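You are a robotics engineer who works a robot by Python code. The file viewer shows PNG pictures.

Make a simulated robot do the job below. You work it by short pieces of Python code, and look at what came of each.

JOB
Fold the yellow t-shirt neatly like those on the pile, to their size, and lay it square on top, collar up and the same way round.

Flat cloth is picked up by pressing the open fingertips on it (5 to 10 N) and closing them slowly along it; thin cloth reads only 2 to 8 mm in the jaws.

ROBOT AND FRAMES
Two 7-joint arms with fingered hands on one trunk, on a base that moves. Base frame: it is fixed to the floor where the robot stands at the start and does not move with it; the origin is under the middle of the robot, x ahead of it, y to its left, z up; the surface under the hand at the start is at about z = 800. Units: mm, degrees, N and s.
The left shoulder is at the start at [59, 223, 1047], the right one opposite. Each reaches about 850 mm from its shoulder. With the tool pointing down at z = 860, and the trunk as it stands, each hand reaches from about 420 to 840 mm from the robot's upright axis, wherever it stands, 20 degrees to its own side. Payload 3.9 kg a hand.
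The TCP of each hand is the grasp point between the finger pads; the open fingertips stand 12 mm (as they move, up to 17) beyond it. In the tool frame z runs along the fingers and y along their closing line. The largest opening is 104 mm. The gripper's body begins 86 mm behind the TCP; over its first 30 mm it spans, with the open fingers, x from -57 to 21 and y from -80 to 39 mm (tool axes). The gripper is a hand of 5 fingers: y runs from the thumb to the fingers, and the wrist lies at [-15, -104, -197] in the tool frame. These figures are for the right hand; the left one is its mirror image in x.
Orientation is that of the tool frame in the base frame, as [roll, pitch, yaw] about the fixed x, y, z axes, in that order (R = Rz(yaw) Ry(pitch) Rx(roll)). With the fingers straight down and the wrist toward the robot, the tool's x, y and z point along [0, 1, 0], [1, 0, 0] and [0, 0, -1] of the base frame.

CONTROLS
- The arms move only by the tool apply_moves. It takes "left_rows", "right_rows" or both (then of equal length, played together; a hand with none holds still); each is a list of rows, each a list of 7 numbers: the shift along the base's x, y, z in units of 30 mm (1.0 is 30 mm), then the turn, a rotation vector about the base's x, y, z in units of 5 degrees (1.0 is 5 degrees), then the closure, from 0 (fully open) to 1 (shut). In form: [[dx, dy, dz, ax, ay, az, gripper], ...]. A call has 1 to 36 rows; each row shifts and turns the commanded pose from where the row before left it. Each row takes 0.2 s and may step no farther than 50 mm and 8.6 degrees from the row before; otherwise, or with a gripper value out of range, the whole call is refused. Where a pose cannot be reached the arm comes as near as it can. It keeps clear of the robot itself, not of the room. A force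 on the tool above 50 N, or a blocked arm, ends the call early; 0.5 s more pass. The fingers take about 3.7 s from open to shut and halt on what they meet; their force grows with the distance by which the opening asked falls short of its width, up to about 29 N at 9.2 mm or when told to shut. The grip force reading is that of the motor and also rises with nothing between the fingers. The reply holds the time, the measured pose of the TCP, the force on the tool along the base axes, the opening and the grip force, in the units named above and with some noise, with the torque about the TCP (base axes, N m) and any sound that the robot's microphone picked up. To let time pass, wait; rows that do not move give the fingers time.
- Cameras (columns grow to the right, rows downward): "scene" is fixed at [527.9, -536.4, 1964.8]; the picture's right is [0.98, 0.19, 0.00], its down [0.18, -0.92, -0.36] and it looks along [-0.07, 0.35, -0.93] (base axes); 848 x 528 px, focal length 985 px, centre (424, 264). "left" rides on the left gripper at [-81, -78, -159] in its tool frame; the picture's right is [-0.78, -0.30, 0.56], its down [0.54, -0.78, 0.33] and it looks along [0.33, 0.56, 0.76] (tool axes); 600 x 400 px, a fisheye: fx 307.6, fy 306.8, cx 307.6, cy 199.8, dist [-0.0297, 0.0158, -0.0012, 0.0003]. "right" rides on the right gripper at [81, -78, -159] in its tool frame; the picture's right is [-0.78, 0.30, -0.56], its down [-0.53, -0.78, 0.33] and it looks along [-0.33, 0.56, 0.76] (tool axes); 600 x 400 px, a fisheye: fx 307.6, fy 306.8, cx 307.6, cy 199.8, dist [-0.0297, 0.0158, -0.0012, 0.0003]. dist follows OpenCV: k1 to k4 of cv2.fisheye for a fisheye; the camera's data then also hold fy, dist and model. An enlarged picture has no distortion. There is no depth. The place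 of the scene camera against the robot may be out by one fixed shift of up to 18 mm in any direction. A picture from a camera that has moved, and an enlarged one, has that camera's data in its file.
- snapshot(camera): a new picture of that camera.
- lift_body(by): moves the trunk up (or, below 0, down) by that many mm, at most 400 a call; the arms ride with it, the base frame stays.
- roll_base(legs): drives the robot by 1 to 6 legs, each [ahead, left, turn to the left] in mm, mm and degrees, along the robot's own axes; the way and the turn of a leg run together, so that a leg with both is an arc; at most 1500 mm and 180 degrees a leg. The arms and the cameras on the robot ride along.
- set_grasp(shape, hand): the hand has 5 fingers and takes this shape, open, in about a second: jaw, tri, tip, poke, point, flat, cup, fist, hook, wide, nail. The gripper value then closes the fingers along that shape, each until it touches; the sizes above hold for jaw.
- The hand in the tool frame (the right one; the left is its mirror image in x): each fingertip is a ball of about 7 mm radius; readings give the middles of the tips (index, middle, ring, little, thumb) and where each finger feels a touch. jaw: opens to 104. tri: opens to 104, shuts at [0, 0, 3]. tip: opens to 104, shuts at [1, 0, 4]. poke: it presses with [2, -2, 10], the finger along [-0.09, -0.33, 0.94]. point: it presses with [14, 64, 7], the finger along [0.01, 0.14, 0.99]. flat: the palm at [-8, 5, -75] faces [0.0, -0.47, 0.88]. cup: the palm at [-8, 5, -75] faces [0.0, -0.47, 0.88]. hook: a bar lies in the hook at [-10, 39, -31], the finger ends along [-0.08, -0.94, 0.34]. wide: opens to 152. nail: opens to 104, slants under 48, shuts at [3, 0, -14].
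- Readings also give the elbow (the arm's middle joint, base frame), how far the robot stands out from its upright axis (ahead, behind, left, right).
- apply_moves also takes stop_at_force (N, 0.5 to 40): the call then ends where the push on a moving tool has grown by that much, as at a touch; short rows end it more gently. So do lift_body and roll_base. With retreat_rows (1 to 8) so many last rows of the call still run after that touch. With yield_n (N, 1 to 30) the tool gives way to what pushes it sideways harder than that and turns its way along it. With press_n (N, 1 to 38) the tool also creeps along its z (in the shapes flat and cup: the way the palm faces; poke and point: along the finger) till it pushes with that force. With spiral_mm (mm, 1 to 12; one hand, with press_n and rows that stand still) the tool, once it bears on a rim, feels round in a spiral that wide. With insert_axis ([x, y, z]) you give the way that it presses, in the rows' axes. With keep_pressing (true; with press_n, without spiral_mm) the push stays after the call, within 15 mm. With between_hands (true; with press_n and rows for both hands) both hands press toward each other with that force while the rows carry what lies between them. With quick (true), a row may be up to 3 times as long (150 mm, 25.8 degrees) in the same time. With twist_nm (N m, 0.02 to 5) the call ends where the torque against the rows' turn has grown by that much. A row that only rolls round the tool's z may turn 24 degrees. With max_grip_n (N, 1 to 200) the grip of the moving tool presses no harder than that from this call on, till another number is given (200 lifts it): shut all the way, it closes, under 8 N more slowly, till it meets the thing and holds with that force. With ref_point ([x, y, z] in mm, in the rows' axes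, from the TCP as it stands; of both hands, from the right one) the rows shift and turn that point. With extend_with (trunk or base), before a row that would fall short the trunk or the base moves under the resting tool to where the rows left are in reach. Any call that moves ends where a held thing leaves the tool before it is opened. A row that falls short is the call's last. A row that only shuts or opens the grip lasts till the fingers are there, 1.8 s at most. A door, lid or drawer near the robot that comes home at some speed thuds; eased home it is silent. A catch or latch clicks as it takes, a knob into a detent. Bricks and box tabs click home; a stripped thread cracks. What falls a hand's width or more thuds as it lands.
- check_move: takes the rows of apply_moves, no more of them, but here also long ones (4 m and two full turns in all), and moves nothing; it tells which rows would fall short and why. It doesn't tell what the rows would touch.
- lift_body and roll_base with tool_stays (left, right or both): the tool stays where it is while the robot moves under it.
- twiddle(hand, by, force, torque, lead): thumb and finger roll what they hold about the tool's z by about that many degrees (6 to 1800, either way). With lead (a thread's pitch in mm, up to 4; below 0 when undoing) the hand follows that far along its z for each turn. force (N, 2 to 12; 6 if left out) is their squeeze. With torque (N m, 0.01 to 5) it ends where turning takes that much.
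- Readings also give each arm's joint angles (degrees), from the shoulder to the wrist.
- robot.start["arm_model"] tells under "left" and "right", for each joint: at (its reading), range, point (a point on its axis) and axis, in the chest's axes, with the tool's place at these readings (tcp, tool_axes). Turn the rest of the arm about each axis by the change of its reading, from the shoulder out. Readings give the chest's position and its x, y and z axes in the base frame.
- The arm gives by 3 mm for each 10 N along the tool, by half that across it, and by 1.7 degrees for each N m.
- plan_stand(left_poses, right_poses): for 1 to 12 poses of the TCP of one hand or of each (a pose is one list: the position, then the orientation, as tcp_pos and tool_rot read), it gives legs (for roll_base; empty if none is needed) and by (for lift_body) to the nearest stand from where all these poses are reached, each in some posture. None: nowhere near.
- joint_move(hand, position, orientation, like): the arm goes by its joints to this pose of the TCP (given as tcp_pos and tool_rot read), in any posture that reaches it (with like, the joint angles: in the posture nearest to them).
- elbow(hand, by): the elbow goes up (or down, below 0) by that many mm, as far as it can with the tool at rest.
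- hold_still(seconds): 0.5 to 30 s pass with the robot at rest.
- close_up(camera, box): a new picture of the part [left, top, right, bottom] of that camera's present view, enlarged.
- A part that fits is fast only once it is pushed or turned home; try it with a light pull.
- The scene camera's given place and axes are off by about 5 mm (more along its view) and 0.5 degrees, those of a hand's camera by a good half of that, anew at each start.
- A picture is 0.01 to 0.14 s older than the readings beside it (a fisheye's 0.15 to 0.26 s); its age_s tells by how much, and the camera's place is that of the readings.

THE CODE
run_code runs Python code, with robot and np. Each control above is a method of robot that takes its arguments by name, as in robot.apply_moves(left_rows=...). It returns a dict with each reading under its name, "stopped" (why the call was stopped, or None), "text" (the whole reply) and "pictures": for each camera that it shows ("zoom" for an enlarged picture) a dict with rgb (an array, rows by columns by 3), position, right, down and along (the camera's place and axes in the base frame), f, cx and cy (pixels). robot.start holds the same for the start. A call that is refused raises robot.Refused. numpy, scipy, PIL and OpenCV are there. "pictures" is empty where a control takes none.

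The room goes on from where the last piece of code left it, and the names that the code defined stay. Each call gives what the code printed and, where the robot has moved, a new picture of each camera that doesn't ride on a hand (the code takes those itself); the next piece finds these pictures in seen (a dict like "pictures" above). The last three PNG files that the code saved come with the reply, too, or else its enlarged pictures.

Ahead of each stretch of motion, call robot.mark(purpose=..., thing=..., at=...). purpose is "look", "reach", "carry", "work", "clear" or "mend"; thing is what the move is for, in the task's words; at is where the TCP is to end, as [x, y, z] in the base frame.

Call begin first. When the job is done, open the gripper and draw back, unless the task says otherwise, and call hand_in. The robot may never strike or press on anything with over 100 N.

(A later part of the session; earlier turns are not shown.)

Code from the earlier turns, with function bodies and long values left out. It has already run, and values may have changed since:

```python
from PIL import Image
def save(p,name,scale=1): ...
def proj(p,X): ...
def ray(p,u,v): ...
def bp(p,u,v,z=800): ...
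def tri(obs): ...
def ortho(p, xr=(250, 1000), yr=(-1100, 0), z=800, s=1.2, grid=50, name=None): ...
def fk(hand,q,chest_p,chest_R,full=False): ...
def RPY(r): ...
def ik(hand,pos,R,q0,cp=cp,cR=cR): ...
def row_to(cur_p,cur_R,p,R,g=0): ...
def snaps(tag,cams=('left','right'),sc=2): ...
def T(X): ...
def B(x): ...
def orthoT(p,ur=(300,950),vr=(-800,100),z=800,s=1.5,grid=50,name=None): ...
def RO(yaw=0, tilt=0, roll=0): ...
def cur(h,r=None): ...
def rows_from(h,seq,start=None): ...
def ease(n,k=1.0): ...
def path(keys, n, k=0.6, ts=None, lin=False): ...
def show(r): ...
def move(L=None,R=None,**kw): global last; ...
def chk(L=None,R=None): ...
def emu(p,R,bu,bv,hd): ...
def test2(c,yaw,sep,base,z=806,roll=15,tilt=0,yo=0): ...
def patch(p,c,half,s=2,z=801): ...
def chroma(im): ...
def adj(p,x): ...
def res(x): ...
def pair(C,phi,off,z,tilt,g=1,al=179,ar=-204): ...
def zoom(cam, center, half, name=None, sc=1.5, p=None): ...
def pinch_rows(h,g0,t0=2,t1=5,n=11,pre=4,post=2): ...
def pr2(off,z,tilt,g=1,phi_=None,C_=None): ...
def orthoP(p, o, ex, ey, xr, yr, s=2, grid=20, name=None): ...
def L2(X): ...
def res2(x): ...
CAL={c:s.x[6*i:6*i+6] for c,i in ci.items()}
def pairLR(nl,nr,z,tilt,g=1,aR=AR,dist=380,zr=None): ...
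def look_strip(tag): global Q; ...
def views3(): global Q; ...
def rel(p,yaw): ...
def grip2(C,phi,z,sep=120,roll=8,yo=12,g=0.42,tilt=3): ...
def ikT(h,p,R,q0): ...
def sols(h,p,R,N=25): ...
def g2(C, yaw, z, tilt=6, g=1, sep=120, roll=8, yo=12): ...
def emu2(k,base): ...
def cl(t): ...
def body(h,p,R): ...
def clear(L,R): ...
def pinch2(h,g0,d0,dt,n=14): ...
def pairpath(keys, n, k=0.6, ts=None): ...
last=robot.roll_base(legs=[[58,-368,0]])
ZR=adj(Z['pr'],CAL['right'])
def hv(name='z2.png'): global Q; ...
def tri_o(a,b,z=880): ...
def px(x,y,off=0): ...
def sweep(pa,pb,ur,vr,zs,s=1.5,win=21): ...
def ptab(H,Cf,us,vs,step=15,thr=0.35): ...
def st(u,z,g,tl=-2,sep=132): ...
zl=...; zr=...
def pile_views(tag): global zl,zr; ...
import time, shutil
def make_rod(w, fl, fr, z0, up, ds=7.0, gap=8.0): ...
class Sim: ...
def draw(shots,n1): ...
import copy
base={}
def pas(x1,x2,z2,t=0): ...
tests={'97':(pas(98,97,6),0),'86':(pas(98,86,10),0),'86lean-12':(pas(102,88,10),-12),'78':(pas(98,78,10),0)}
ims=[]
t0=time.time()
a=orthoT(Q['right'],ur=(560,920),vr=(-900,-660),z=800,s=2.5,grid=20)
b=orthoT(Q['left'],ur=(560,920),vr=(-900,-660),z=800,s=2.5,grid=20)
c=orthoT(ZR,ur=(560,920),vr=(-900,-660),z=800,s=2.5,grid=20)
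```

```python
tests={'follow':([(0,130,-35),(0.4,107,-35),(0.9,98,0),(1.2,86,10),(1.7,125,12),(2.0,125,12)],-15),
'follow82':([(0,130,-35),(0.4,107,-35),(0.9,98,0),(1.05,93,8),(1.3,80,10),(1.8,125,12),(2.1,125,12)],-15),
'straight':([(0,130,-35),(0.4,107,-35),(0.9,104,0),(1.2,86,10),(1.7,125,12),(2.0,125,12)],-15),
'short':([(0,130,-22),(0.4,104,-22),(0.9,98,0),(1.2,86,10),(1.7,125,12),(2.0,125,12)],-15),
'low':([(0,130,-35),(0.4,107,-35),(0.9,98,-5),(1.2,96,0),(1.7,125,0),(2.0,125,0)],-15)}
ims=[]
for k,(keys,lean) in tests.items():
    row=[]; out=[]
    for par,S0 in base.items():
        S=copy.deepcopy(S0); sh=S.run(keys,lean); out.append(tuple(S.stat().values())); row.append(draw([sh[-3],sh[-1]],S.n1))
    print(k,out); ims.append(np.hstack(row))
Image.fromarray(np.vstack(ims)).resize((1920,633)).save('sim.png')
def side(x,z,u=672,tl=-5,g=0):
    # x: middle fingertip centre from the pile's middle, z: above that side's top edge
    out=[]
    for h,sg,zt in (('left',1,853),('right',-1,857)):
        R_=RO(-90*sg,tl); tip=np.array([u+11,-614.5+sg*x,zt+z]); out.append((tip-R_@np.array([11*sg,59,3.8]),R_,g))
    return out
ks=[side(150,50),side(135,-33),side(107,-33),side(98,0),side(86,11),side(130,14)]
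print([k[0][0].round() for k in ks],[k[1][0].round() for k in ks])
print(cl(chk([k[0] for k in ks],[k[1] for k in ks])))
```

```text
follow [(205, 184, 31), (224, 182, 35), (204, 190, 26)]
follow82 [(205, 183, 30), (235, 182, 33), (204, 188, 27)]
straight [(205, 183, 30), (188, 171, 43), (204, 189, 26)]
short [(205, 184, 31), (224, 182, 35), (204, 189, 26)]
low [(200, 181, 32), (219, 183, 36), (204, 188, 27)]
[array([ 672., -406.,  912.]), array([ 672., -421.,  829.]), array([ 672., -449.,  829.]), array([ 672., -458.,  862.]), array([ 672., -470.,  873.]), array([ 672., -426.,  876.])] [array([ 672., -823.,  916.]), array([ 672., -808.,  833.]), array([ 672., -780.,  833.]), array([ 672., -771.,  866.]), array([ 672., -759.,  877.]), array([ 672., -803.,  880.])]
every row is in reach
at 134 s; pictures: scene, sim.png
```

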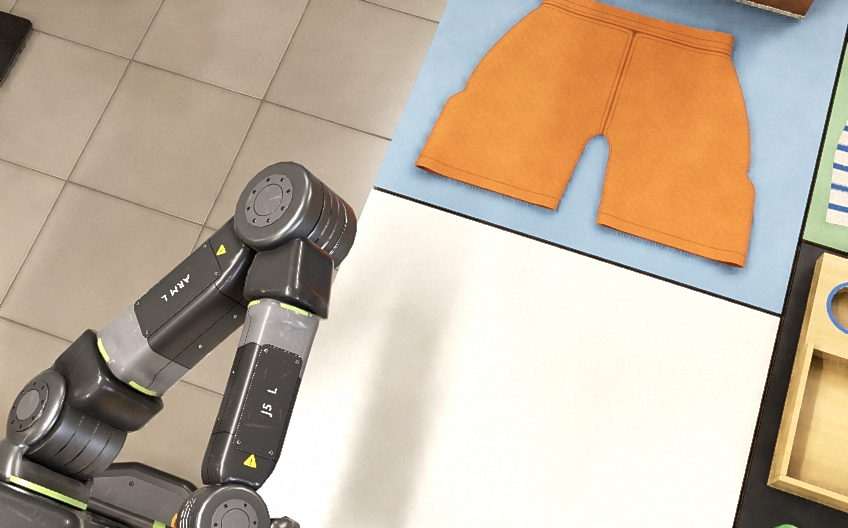

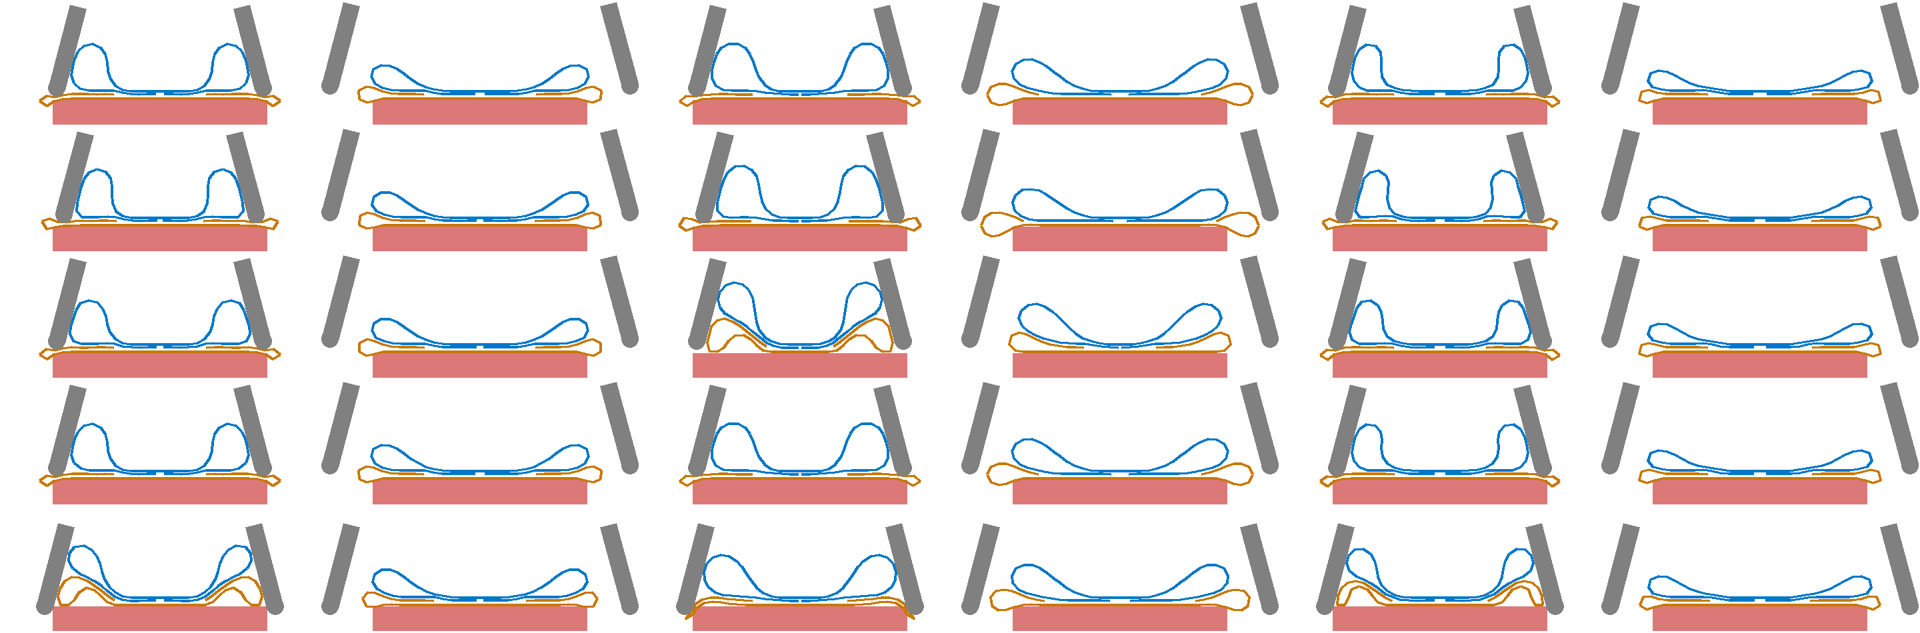

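```python
def post(vl,vr,z,u=668,yw=18,tl=0):
    out=[]
    for sg,v in ((1,vl),(-1,vr)):
        R_=RO(-yw*sg,tl); out.append((np.array([u,v,z])-R_@np.array([-5.6*sg,59,3]),R_,0))
    return out
pl,Rl=cur('left'); pr,Rr=cur('right')
a=post(-478,-745,875,tl=4); b=post(-486,-738,826); c_=post(-515,-714,821); d=post(-515,-714,857)
L=path([(pl,Rl,0),a[0],b[0]],10); R=path([(pr,Rr,0),a[1],b[1]],10)
L2_=path([b[0],c_[0]],5,k=0.3)+path([c_[0],d[0]],6,k=0.3); R2_=path([b[1],c_[1]],5,k=0.3)+path([c_[1],d[1]],6,k=0.3)
c=cl(chk(L+L2_,R+R2_)); print(c,clear(L+L2_,R+R2_))
def corner_views(name):
    hv('hv.png')
    a=zoom('left',[655,-535,865],60,p=Q['left']); b=zoom('right',[655,-695,865],60,p=Q['right'])
    Image.fromarray(np.hstack([a['rgb'],b['rgb']])).resize((1800,900),Image.LANCZOS).save(name)
if 'every' in c:
    robot.mark(purpose="reach",thing="yellow t-shirt",at=B(b[0][0]).tolist())
    move(L,R); print(T(last['left_elbow']),T(last['right_elbow']))
    robot.mark(purpose="work",thing="yellow t-shirt",at=B(d[0][0]).tolist())
    move(L2_,R2_,stop_at_force=5); corner_views('c3.png'); Image.open('hv.png').save('hv3.png')
```

```text
every row is in reach [145, 153, 161, 169, 175, 179, 174, 168, 161, 157, 148, 136, 124, 113, 104, 104, 104, 104, 104, 104, 104]
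t 139.1 stopped None
left T [ 613.4 -462.7  828.9] rot [-179.7, 0.1, 63.5] F [0.2 0.1 0. ] M [-0.02  0.04 -0.02] w 99.9 gf 0.1
   tips [[-5.5, 57.4, 2.7], [11.0, 58.9, 3.8], [26.9, 60.2, 0.1], [42.8, 56.6, -18.8], [0.3, -60.2, 1.2]] q [132.1, 48.9, -102.1, 116.4, 76.8, -64.7, 54.6]
right T [ 613.3 -761.4  829. ] rot [-180.0, 0.3, 99.9] F [0.3 0.2 0.6] M [-0.05  0.05 -0.02] w 96.2 gf 0.1
   tips [[5.9, 59.3, 3.2], [-11.5, 58.5, 4.5], [-27.5, 59.6, 0.1], [-43.1, 55.7, -19.1], [-0.3, -59.4, 0.4]] q [129.7, 51.4, -99.2, 116.7, 76.1, -66.1, 52.1]
  > left joints allow a turn about the tool's z of: [190.0, -150.0]
  > right joints allow a turn about the tool's z of: [150.0, -190.0]
[ 376.52767267 -147.41747424 1031.        ] [  366.56718535 -1071.03524621  1020.        ]
t 142.5 stopped None
left T [ 613.5 -491.6  859.8] rot [180.0, -0.2, 64.1] F [-0.1  0.6 -0.4] M [-0.03  0.02  0.01] w 97.3 gf 0.0
   tips [[-5.5, 60.3, 1.5], [11.0, 58.9, 3.8], [26.9, 60.2, 0.1], [42.8, 56.6, -18.8], [0.3, -60.2, 1.2]] q [135.0, 43.5, -100.1, 114.1, 79.8, -67.8, 57.4]
right T [ 613.7 -737.7  860.1] rot [-179.8, -0.3, 99.9] F [ 0.2 -0.1 -0.1] M [-0.04  0.01 -0.04] w 94.3 gf 0.0
   tips [[5.8, 58.5, 3.8], [-11.5, 58.5, 4.5], [-27.5, 59.6, 0.1], [-43.1, 55.7, -19.1], [-0.3, -59.4, 0.4]] q [132.3, 47.1, -97.0, 114.2, 80.1, -68.9, 53.2]
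  > left_touch: [[-11.3, 61.8, 4.6], -, -, -, -]
  > right_touch: [[12.0, 60.2, 3.9], -, -, -, -]
  > left joints allow a turn about the tool's z of: [190.0, -150.0]
  > right joints allow a turn about the tool's z of: [160.0, -190.0]
at 145 s; pictures: scene, c3.png
```

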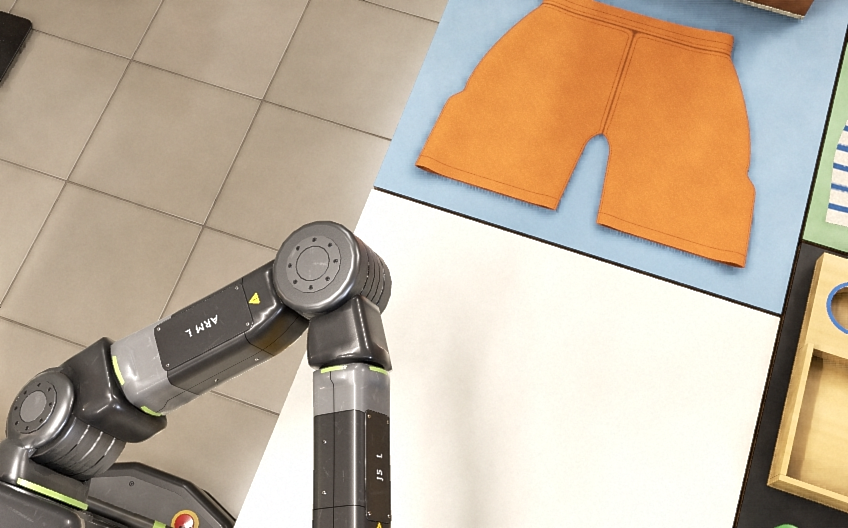

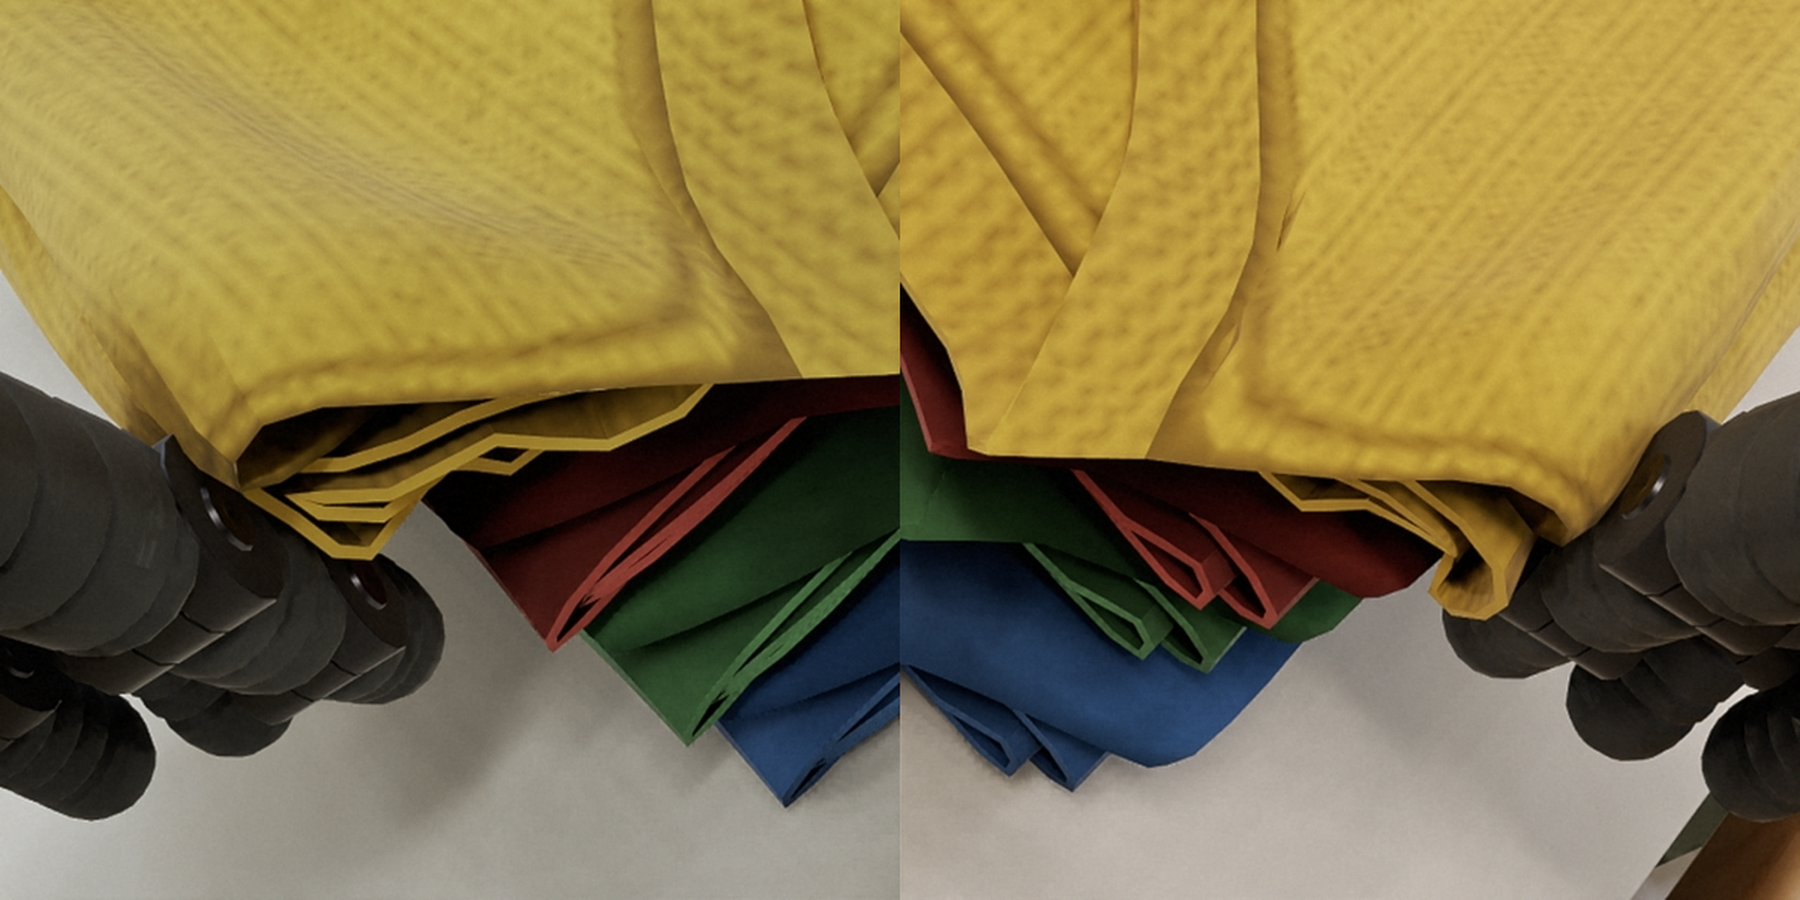

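```python
pl,Rl=cur('left'); pr,Rr=cur('right')
e=post(-517,-713,866); f=post(-529,-703,870); g=post(-485,-745,872); h_=post(-455,-775,925,u=625,tl=18,yw=10)
L=path([(pl,Rl,0),e[0],f[0]],5,k=0.3); R=path([(pr,Rr,0),e[1],f[1]],5,k=0.3)
move(L,R,stop_at_force=5)
corner_views('c4.png')
```

```text
t 149.0 stopped None
left T [ 613.5 -505.3  873.3] rot [179.9, -0.2, 64.0] F [ 0.3  0.  -0.3] M [-0.02  0.04 -0.01] w 99.9 gf 0.0
   tips [[-5.5, 60.3, 1.5], [11.0, 58.9, 3.8], [26.9, 60.2, 0.1], [42.8, 56.6, -18.8], [0.3, -60.2, 1.2]] q [135.8, 41.1, -98.8, 112.5, 81.2, -69.3, 57.9]
right T [ 613.9 -726.8  873.2] rot [-179.9, 0.2, 99.8] F [ 0.3 -0.2  0.4] M [-0.03  0.04 -0.03] w 95.5 gf 0.0
   tips [[5.2, 54.5, 4.4], [-11.5, 58.5, 4.5], [-27.5, 59.6, 0.1], [-43.1, 55.7, -19.1], [-0.3, -59.4, 0.4]] q [133.3, 44.8, -95.9, 112.9, 81.1, -70.7, 53.8]
  > right_touch: [[6.0, 56.1, 9.6], -, -, -, -]
  > left joints allow a turn about the tool's z of: [180.0, -150.0]
  > right joints allow a turn about the tool's z of: [160.0, -180.0]
at 152 s; pictures: scene, c4.png
```

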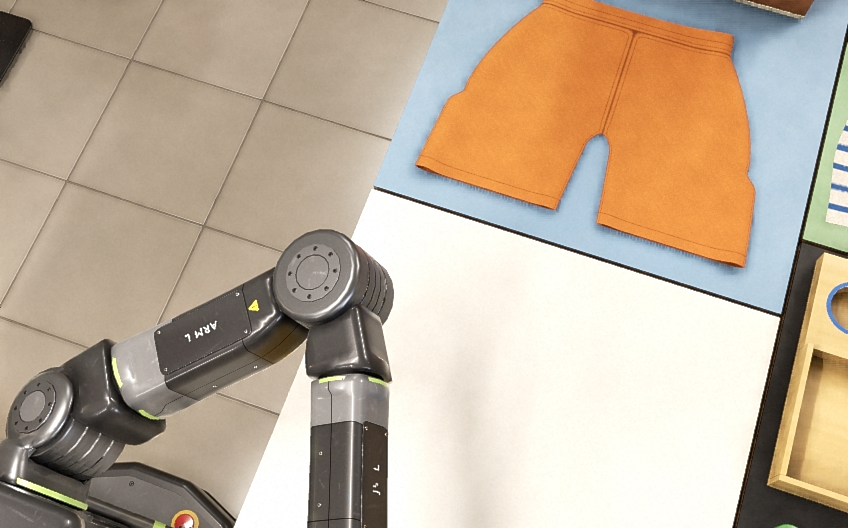

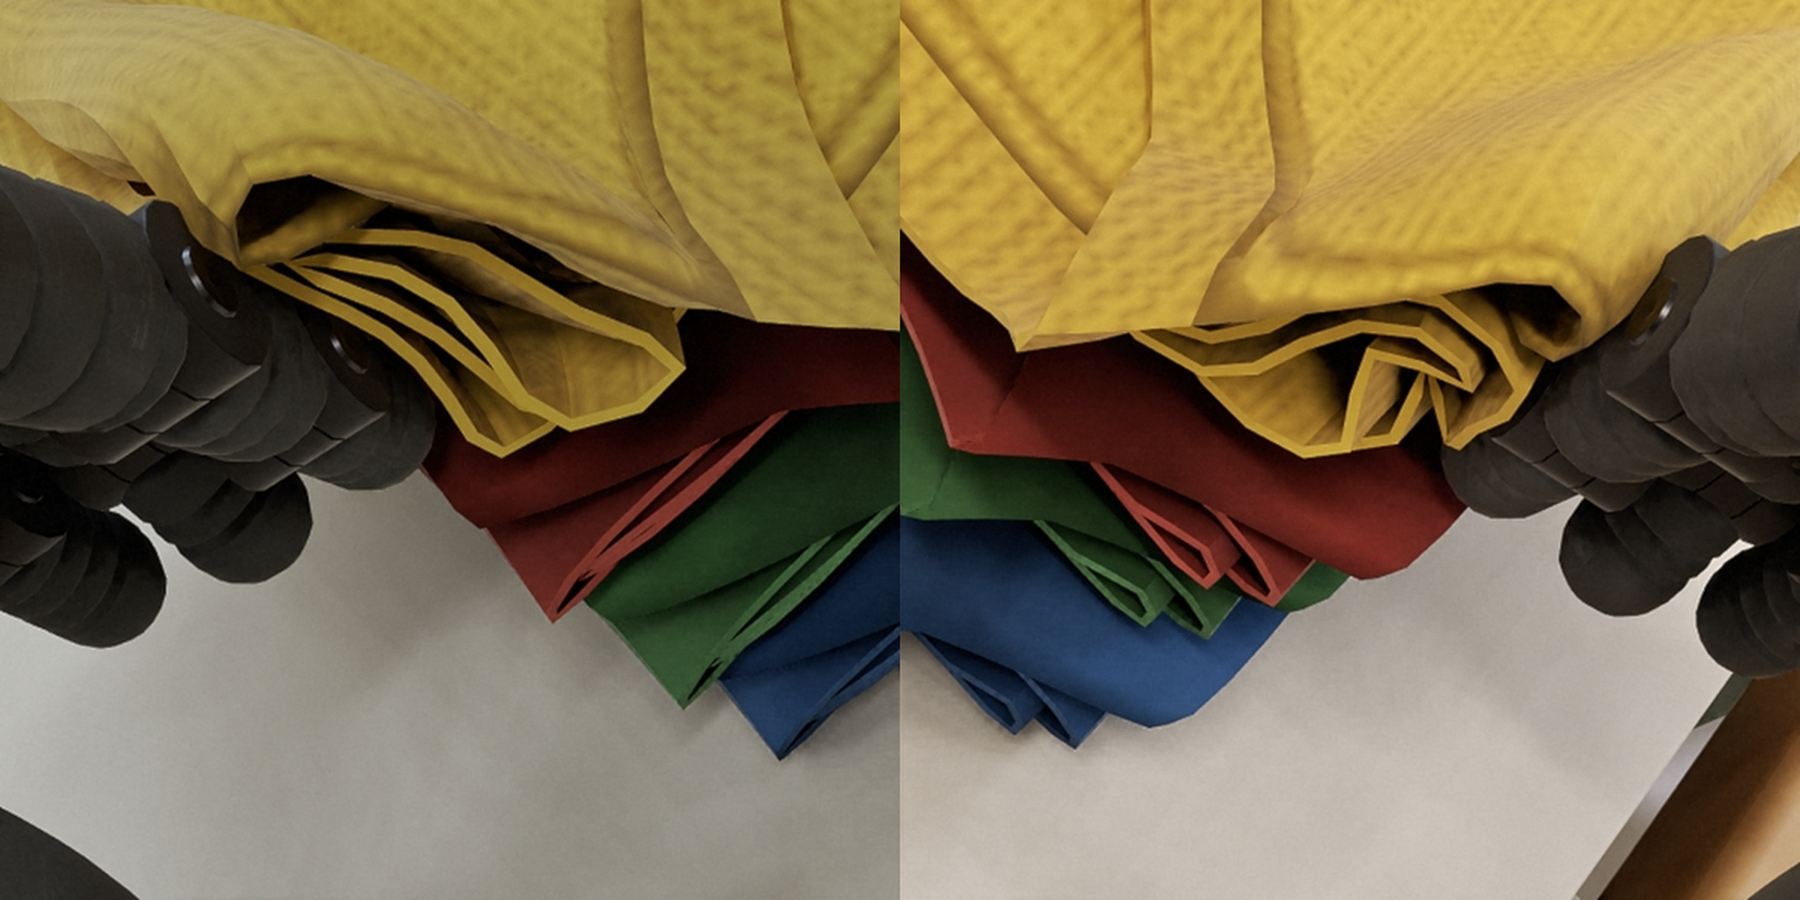

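```python
pl,Rl=cur('left'); pr,Rr=cur('right')
g=post(-482,-748,872)
robot.mark(purpose="clear",thing="yellow t-shirt",at=B(g[0][0]).tolist())
move(path([(pl,Rl,0),g[0]],8,k=0.5),path([(pr,Rr,0),g[1]],8,k=0.5))
corner_views('c5.png'); pile_views('2')
```

```text
t 154.4 stopped None
left T [ 613.7 -458.5  874.4] rot [-179.9, 0.6, 64.0] F [ 0.5  0.1 -0.4] M [-0.03  0.03 -0.03] w 97.7 gf 0.1
   tips [[-6.2, 59.5, 3.5], [11.0, 58.9, 3.8], [26.9, 60.2, 0.1], [42.8, 56.6, -18.8], [0.3, -60.2, 1.2]] q [136.8, 48.9, -99.7, 113.7, 83.6, -68.0, 51.1]
right T [ 613.8 -771.6  874.2] rot [179.7, 0.1, 99.9] F [0.2 0.9 0.1] M [-0.12  0.03 -0.05] w 93.2 gf 0.1
   tips [[5.8, 59.3, 2.4], [-11.5, 58.5, 4.5], [-27.5, 59.6, 0.1], [-43.1, 55.7, -19.1], [-0.3, -59.4, 0.4]] q [134.1, 52.2, -96.5, 114.0, 82.8, -69.5, 47.3]
  > left joints allow a turn about the tool's z of: [180.0, -160.0]
  > right joints allow a turn about the tool's z of: [160.0, -180.0]
at 161 s; pictures: scene, c5.png, pl_2.png, pr_2.png
```

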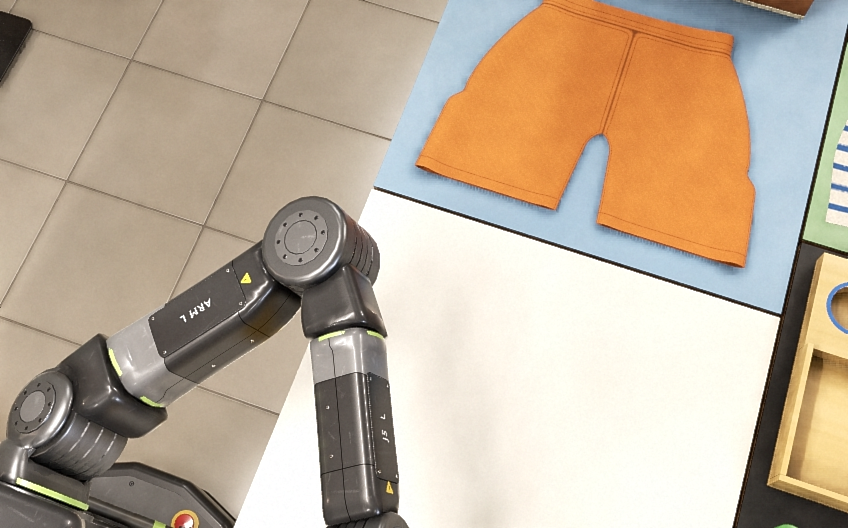

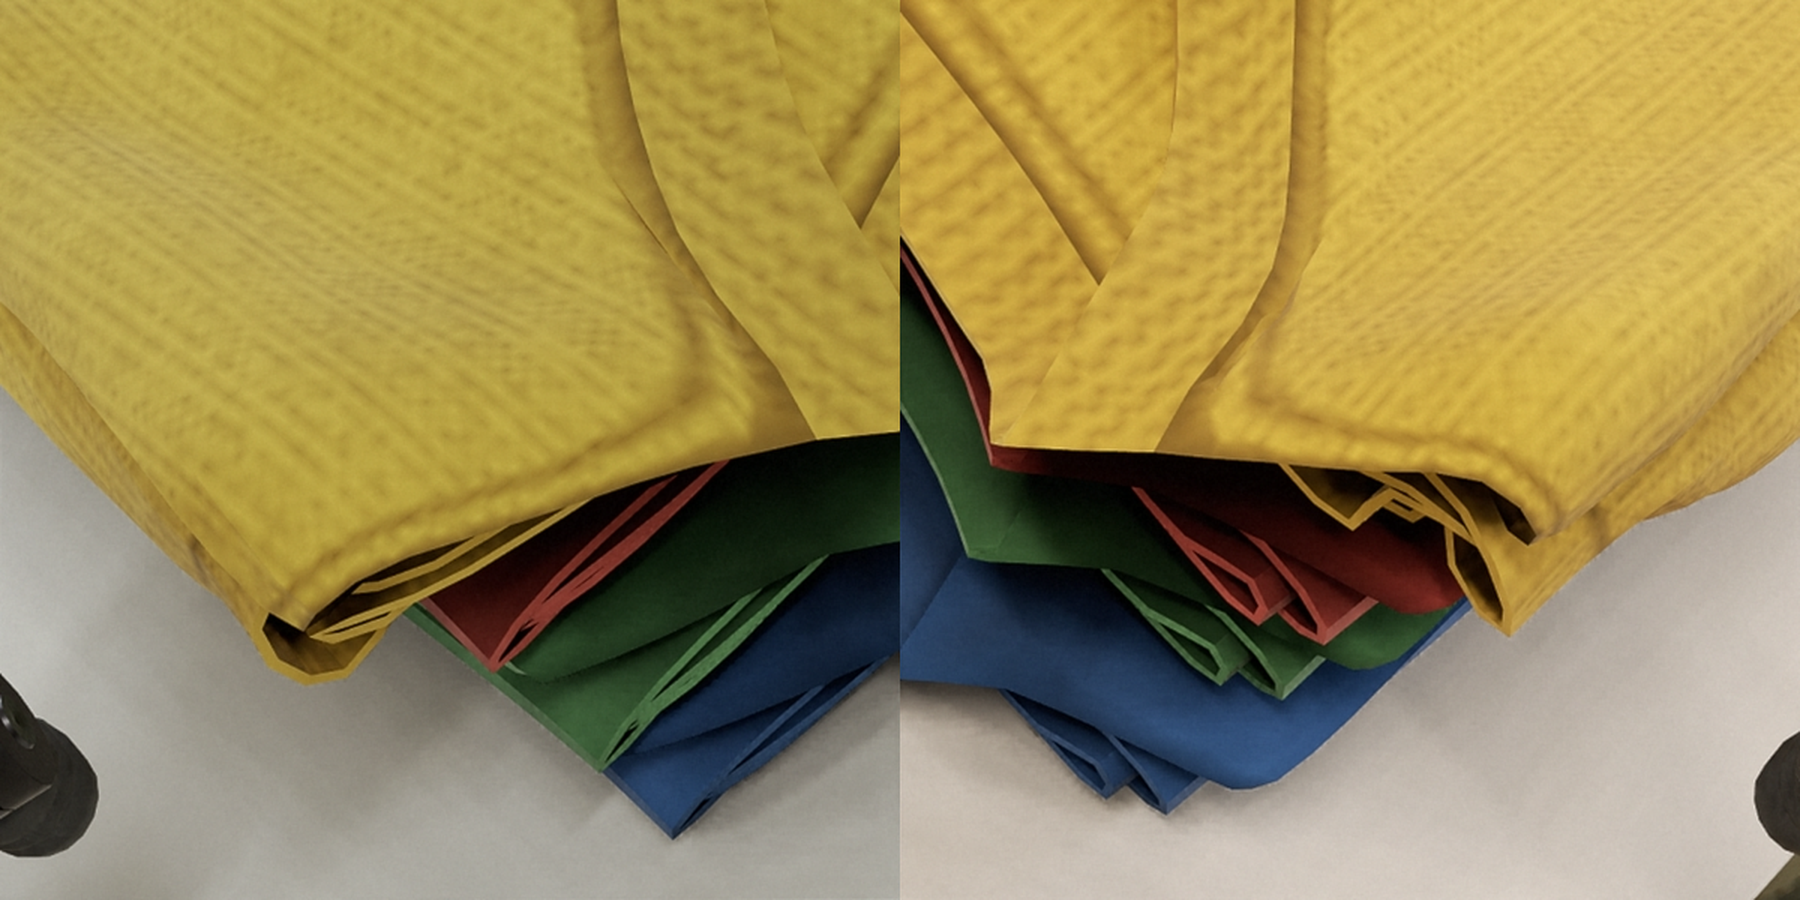

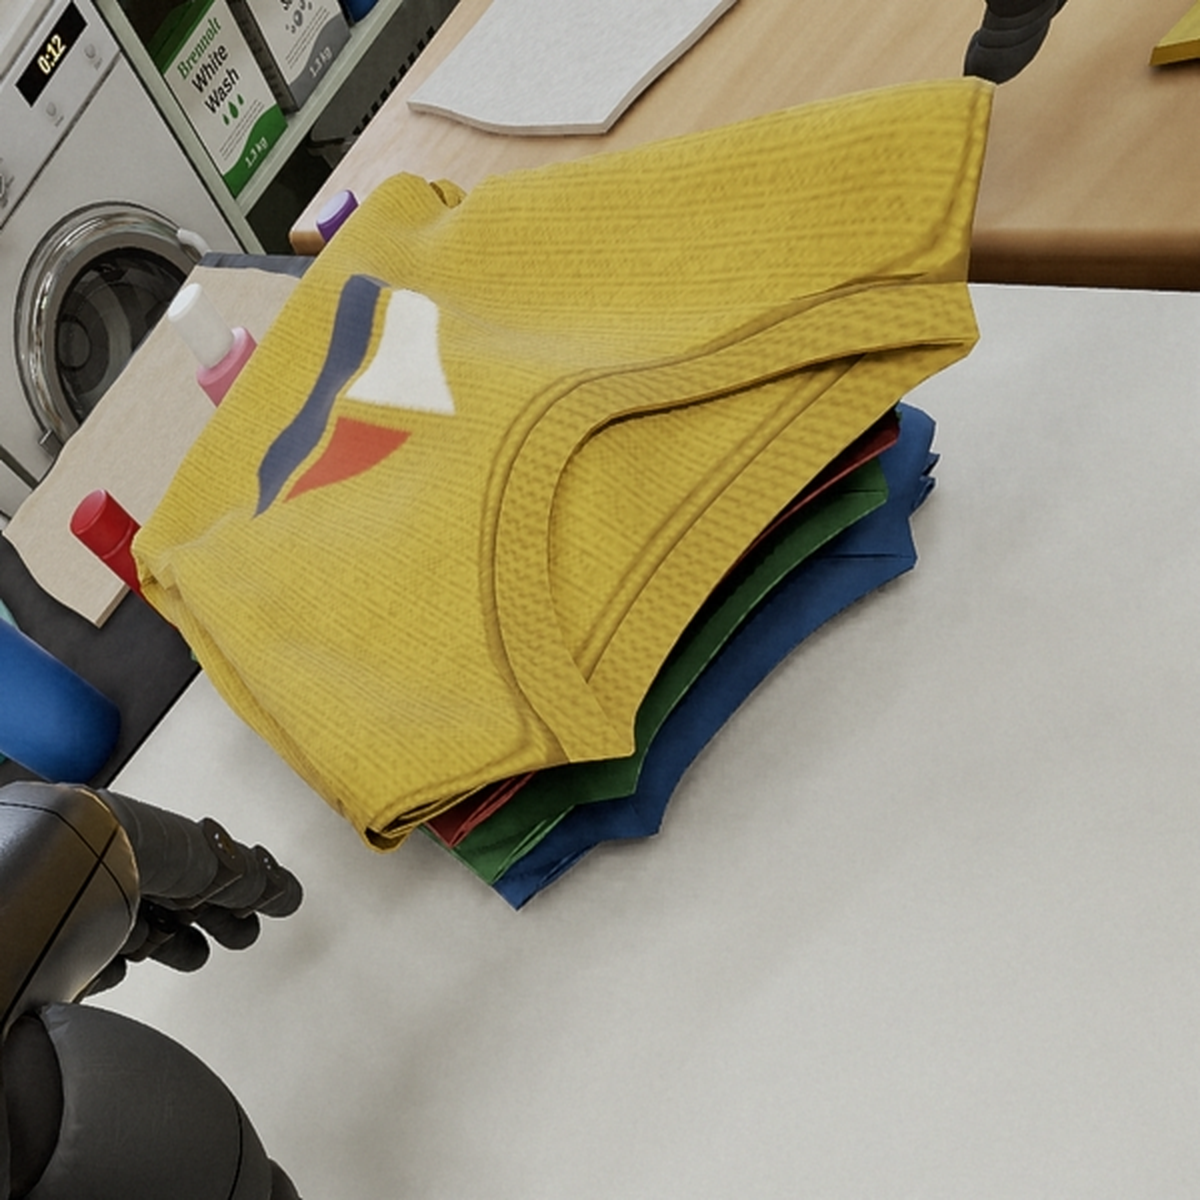

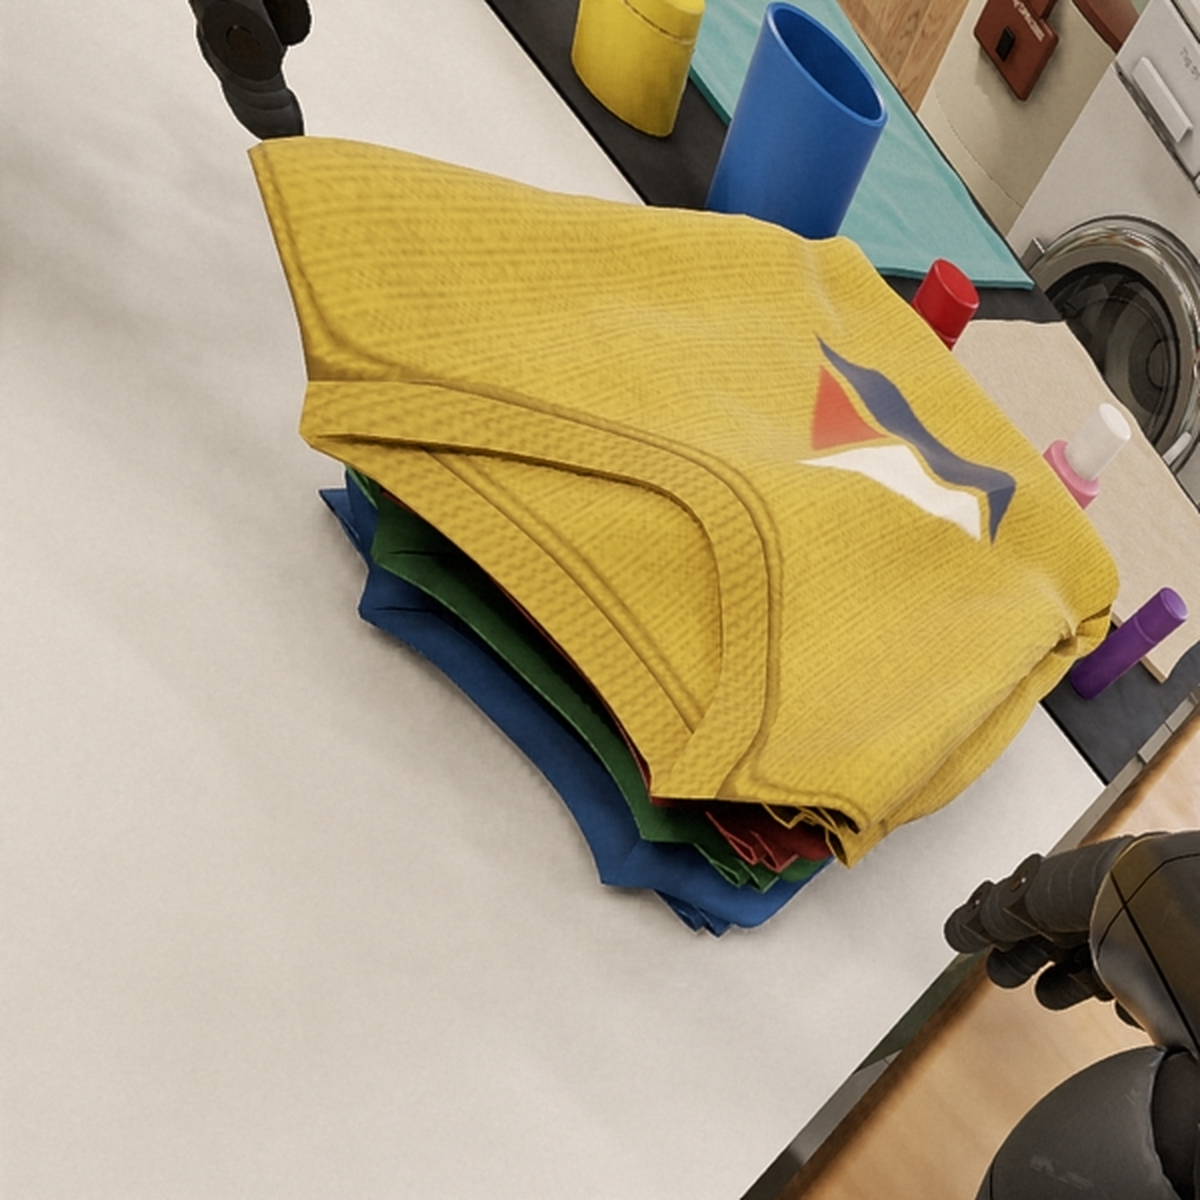

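```python
for nm,a,b in (('shL',(368,830),(248,151)),('tipL',(635,755),(300,433)),('tipR',(978,340),(651,797)),('shR',(994,84),(861,832)),('boat_top',(455,415),(800,463)),('blueNL',(517,910),(319,491)),('bluecL',(657,835),(360,613)),('bluecR',(915,565),(603,884))):
    X,e=tri([(zl,a[0]/2,a[1]/2),(zr,b[0]/2,b[1]/2)]); print(nm,T(X).round(1),e)
print(T(zl['position']),T(zr['position']))
for z_ in (862,870,878):
    print(z_,'hemL',T(bp(zl,366/2,840/2,z_)).round(1),'hemR',T(bp(zr,851/2,866/2,z_)).round(1))
a=orthoT(zl,ur=(590,890),vr=(-760,-480),z=870,s=3,grid=10); b=orthoT(zr,ur=(590,890),vr=(-760,-480),z=870,s=3,grid=10)
Image.fromarray(np.hstack([a[:,:420],b[:,420:]])).resize((1260,1350),Image.LANCZOS).save('h9.png')
```

```text
shL [ 645.  -514.9  880.9] [0.2, 0.2]
tipL [ 614.4 -567.4  865.6] [1.9, 1.9]
tipR [ 616.8 -672.3  870.5] [1.0, 1.0]
shR [ 643.1 -710.   889.2] [1.0, 1.0]
boat_top [ 718.1 -618.   888.5] [1.9, 1.9]
blueNL [ 646.8 -527.8  800.3] [1.8, 1.8]
bluecL [ 626.1 -570.1  806.2] [2.1, 2.1]
bluecR [ 624.8 -669.2  805.6] [1.6, 1.6]
[ 516.56393767 -513.44751138 1025.30477442] [ 510.49072893 -717.95389617 1035.07903174]
862 hemL [ 659.7 -512.7  862. ] hemR [ 658. -714.  862.]
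870 hemL [ 652.7 -512.7  870. ] hemR [ 651.2 -714.2  870. ]
878 hemL [ 645.7 -512.8  878. ] hemR [ 644.4 -714.4  878. ]
at 161 s; pictures: h9.png
```

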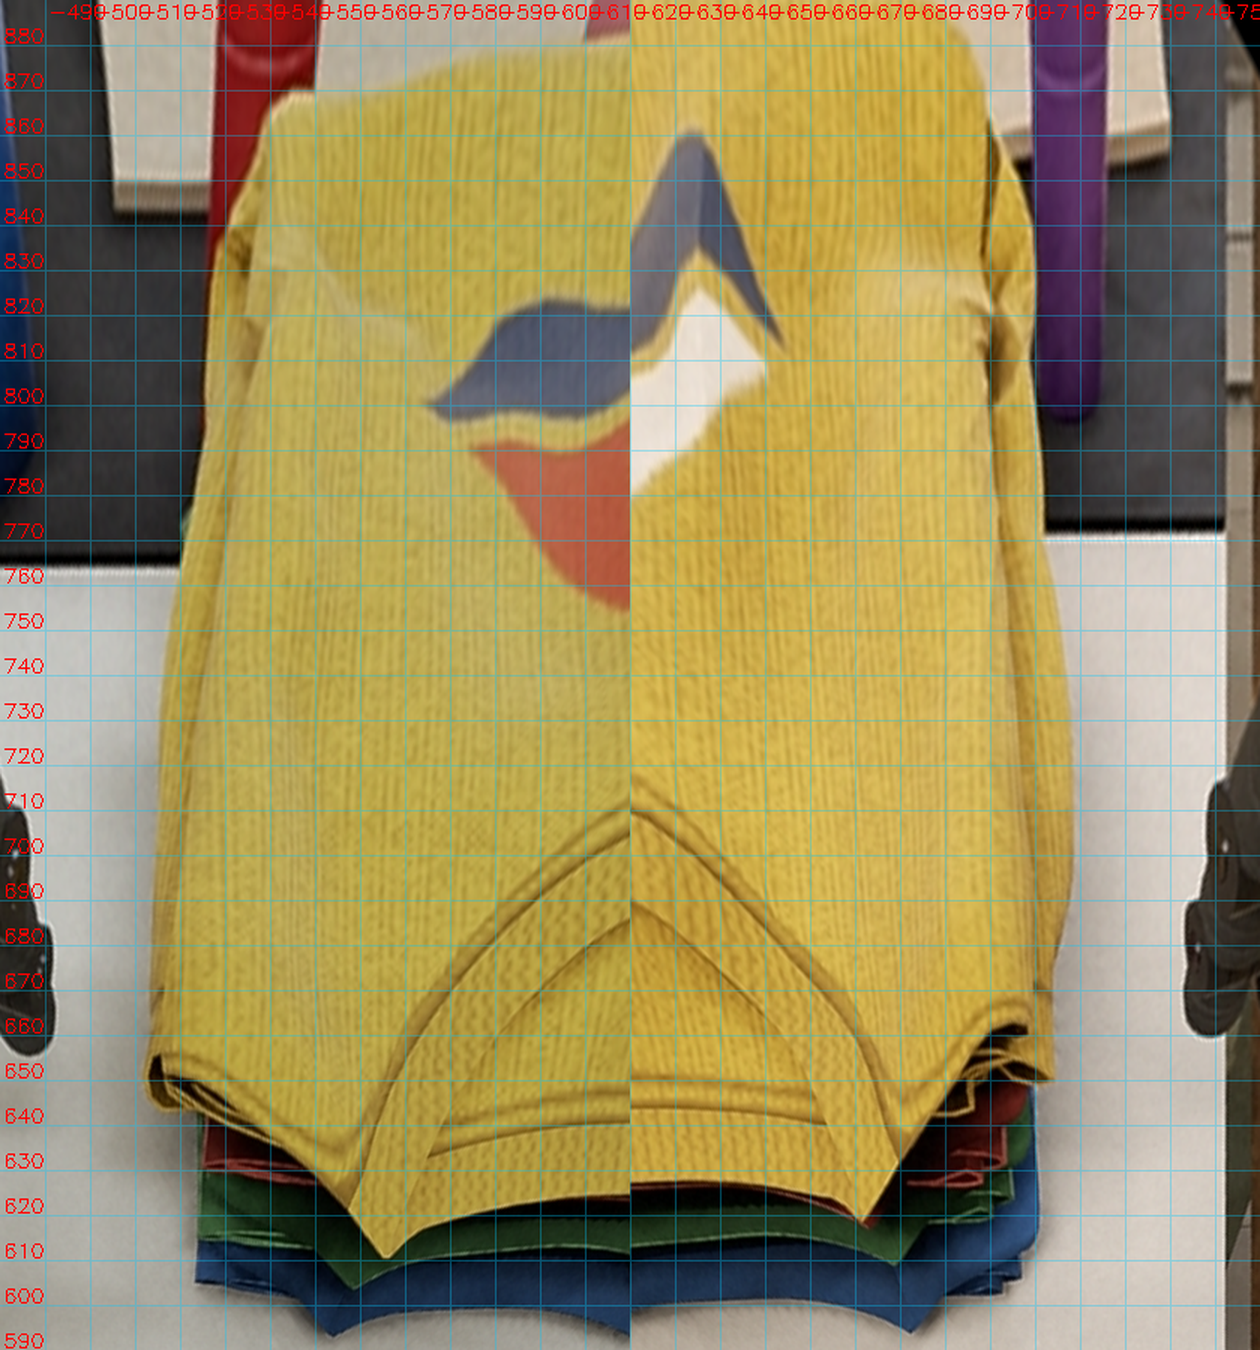

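```python
st1={}
for par in ((20,0.6,1.0,0.6),(17,0.9,1.2,0.8),(20,1.0,1.2,1.0)):
    S=Sim(*par); S.run([(0,140,0),(0.6,140,0)]); S.run(pas(98,87,11),0); st1[par]=S
print([tuple(S.stat().values()) for S in st1.values()])
def k2(x2,z2,xr,zr,z0=-30): return [(0,120,z0),(0.4,98,z0),(0.9,98,6),(1.0,94,10),(1.3,x2,z2),(1.9,xr,zr),(2.3,xr+1,zr)]
tests={'86h':k2(86,11,125,11),'74h':k2(74,11,125,11),'86up':k2(86,11,110,55),'74up':k2(74,11,105,55),'80hi':k2(80,24,125,24),'80hi_up':k2(80,24,100,70),'94up':k2(93,14,100,60)}
ims=[]
for k,keys in tests.items():
    row=[]; out=[]
    for par,S0 in st1.items():
        S=copy.deepcopy(S0); sh=S.run(keys,0); out.append(tuple(S.stat().values())); row.append(draw([sh[-3],sh[-1]],S.n1))
    print(k,out); ims.append(np.hstack(row))
Image.fromarray(np.vstack(ims)).resize((1920,886)).save('sim.png')
# finger profile of the open hand, from the other hand's camera
p,R_=cur('right'); a=orthoP(adj(zoom('right',p+R_@[5,62,-25],70,p=Q['right']),CAL['right']),p+R_@[6,0,0],R_[:,1],-R_[:,2],(30,100),(-15,90),s=8,grid=10,name='prof.png')
```

```text
[(198, 180, 32), (203, 187, 28), (199, 181, 32)]
86h [(191, 179, 34), (195, 183, 29), (194, 179, 33)]
74h [(191, 179, 34), (196, 183, 29), (195, 179, 33)]
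86up [(191, 179, 34), (196, 183, 29), (194, 179, 33)]
74up [(192, 179, 33), (196, 183, 28), (196, 179, 33)]
80hi [(192, 179, 33), (197, 183, 28), (196, 179, 33)]
80hi_up [(193, 179, 33), (198, 183, 28), (197, 180, 33)]
94up [(194, 179, 33), (196, 183, 28), (196, 179, 33)]
at 163 s; pictures: sim.png, prof.png
```

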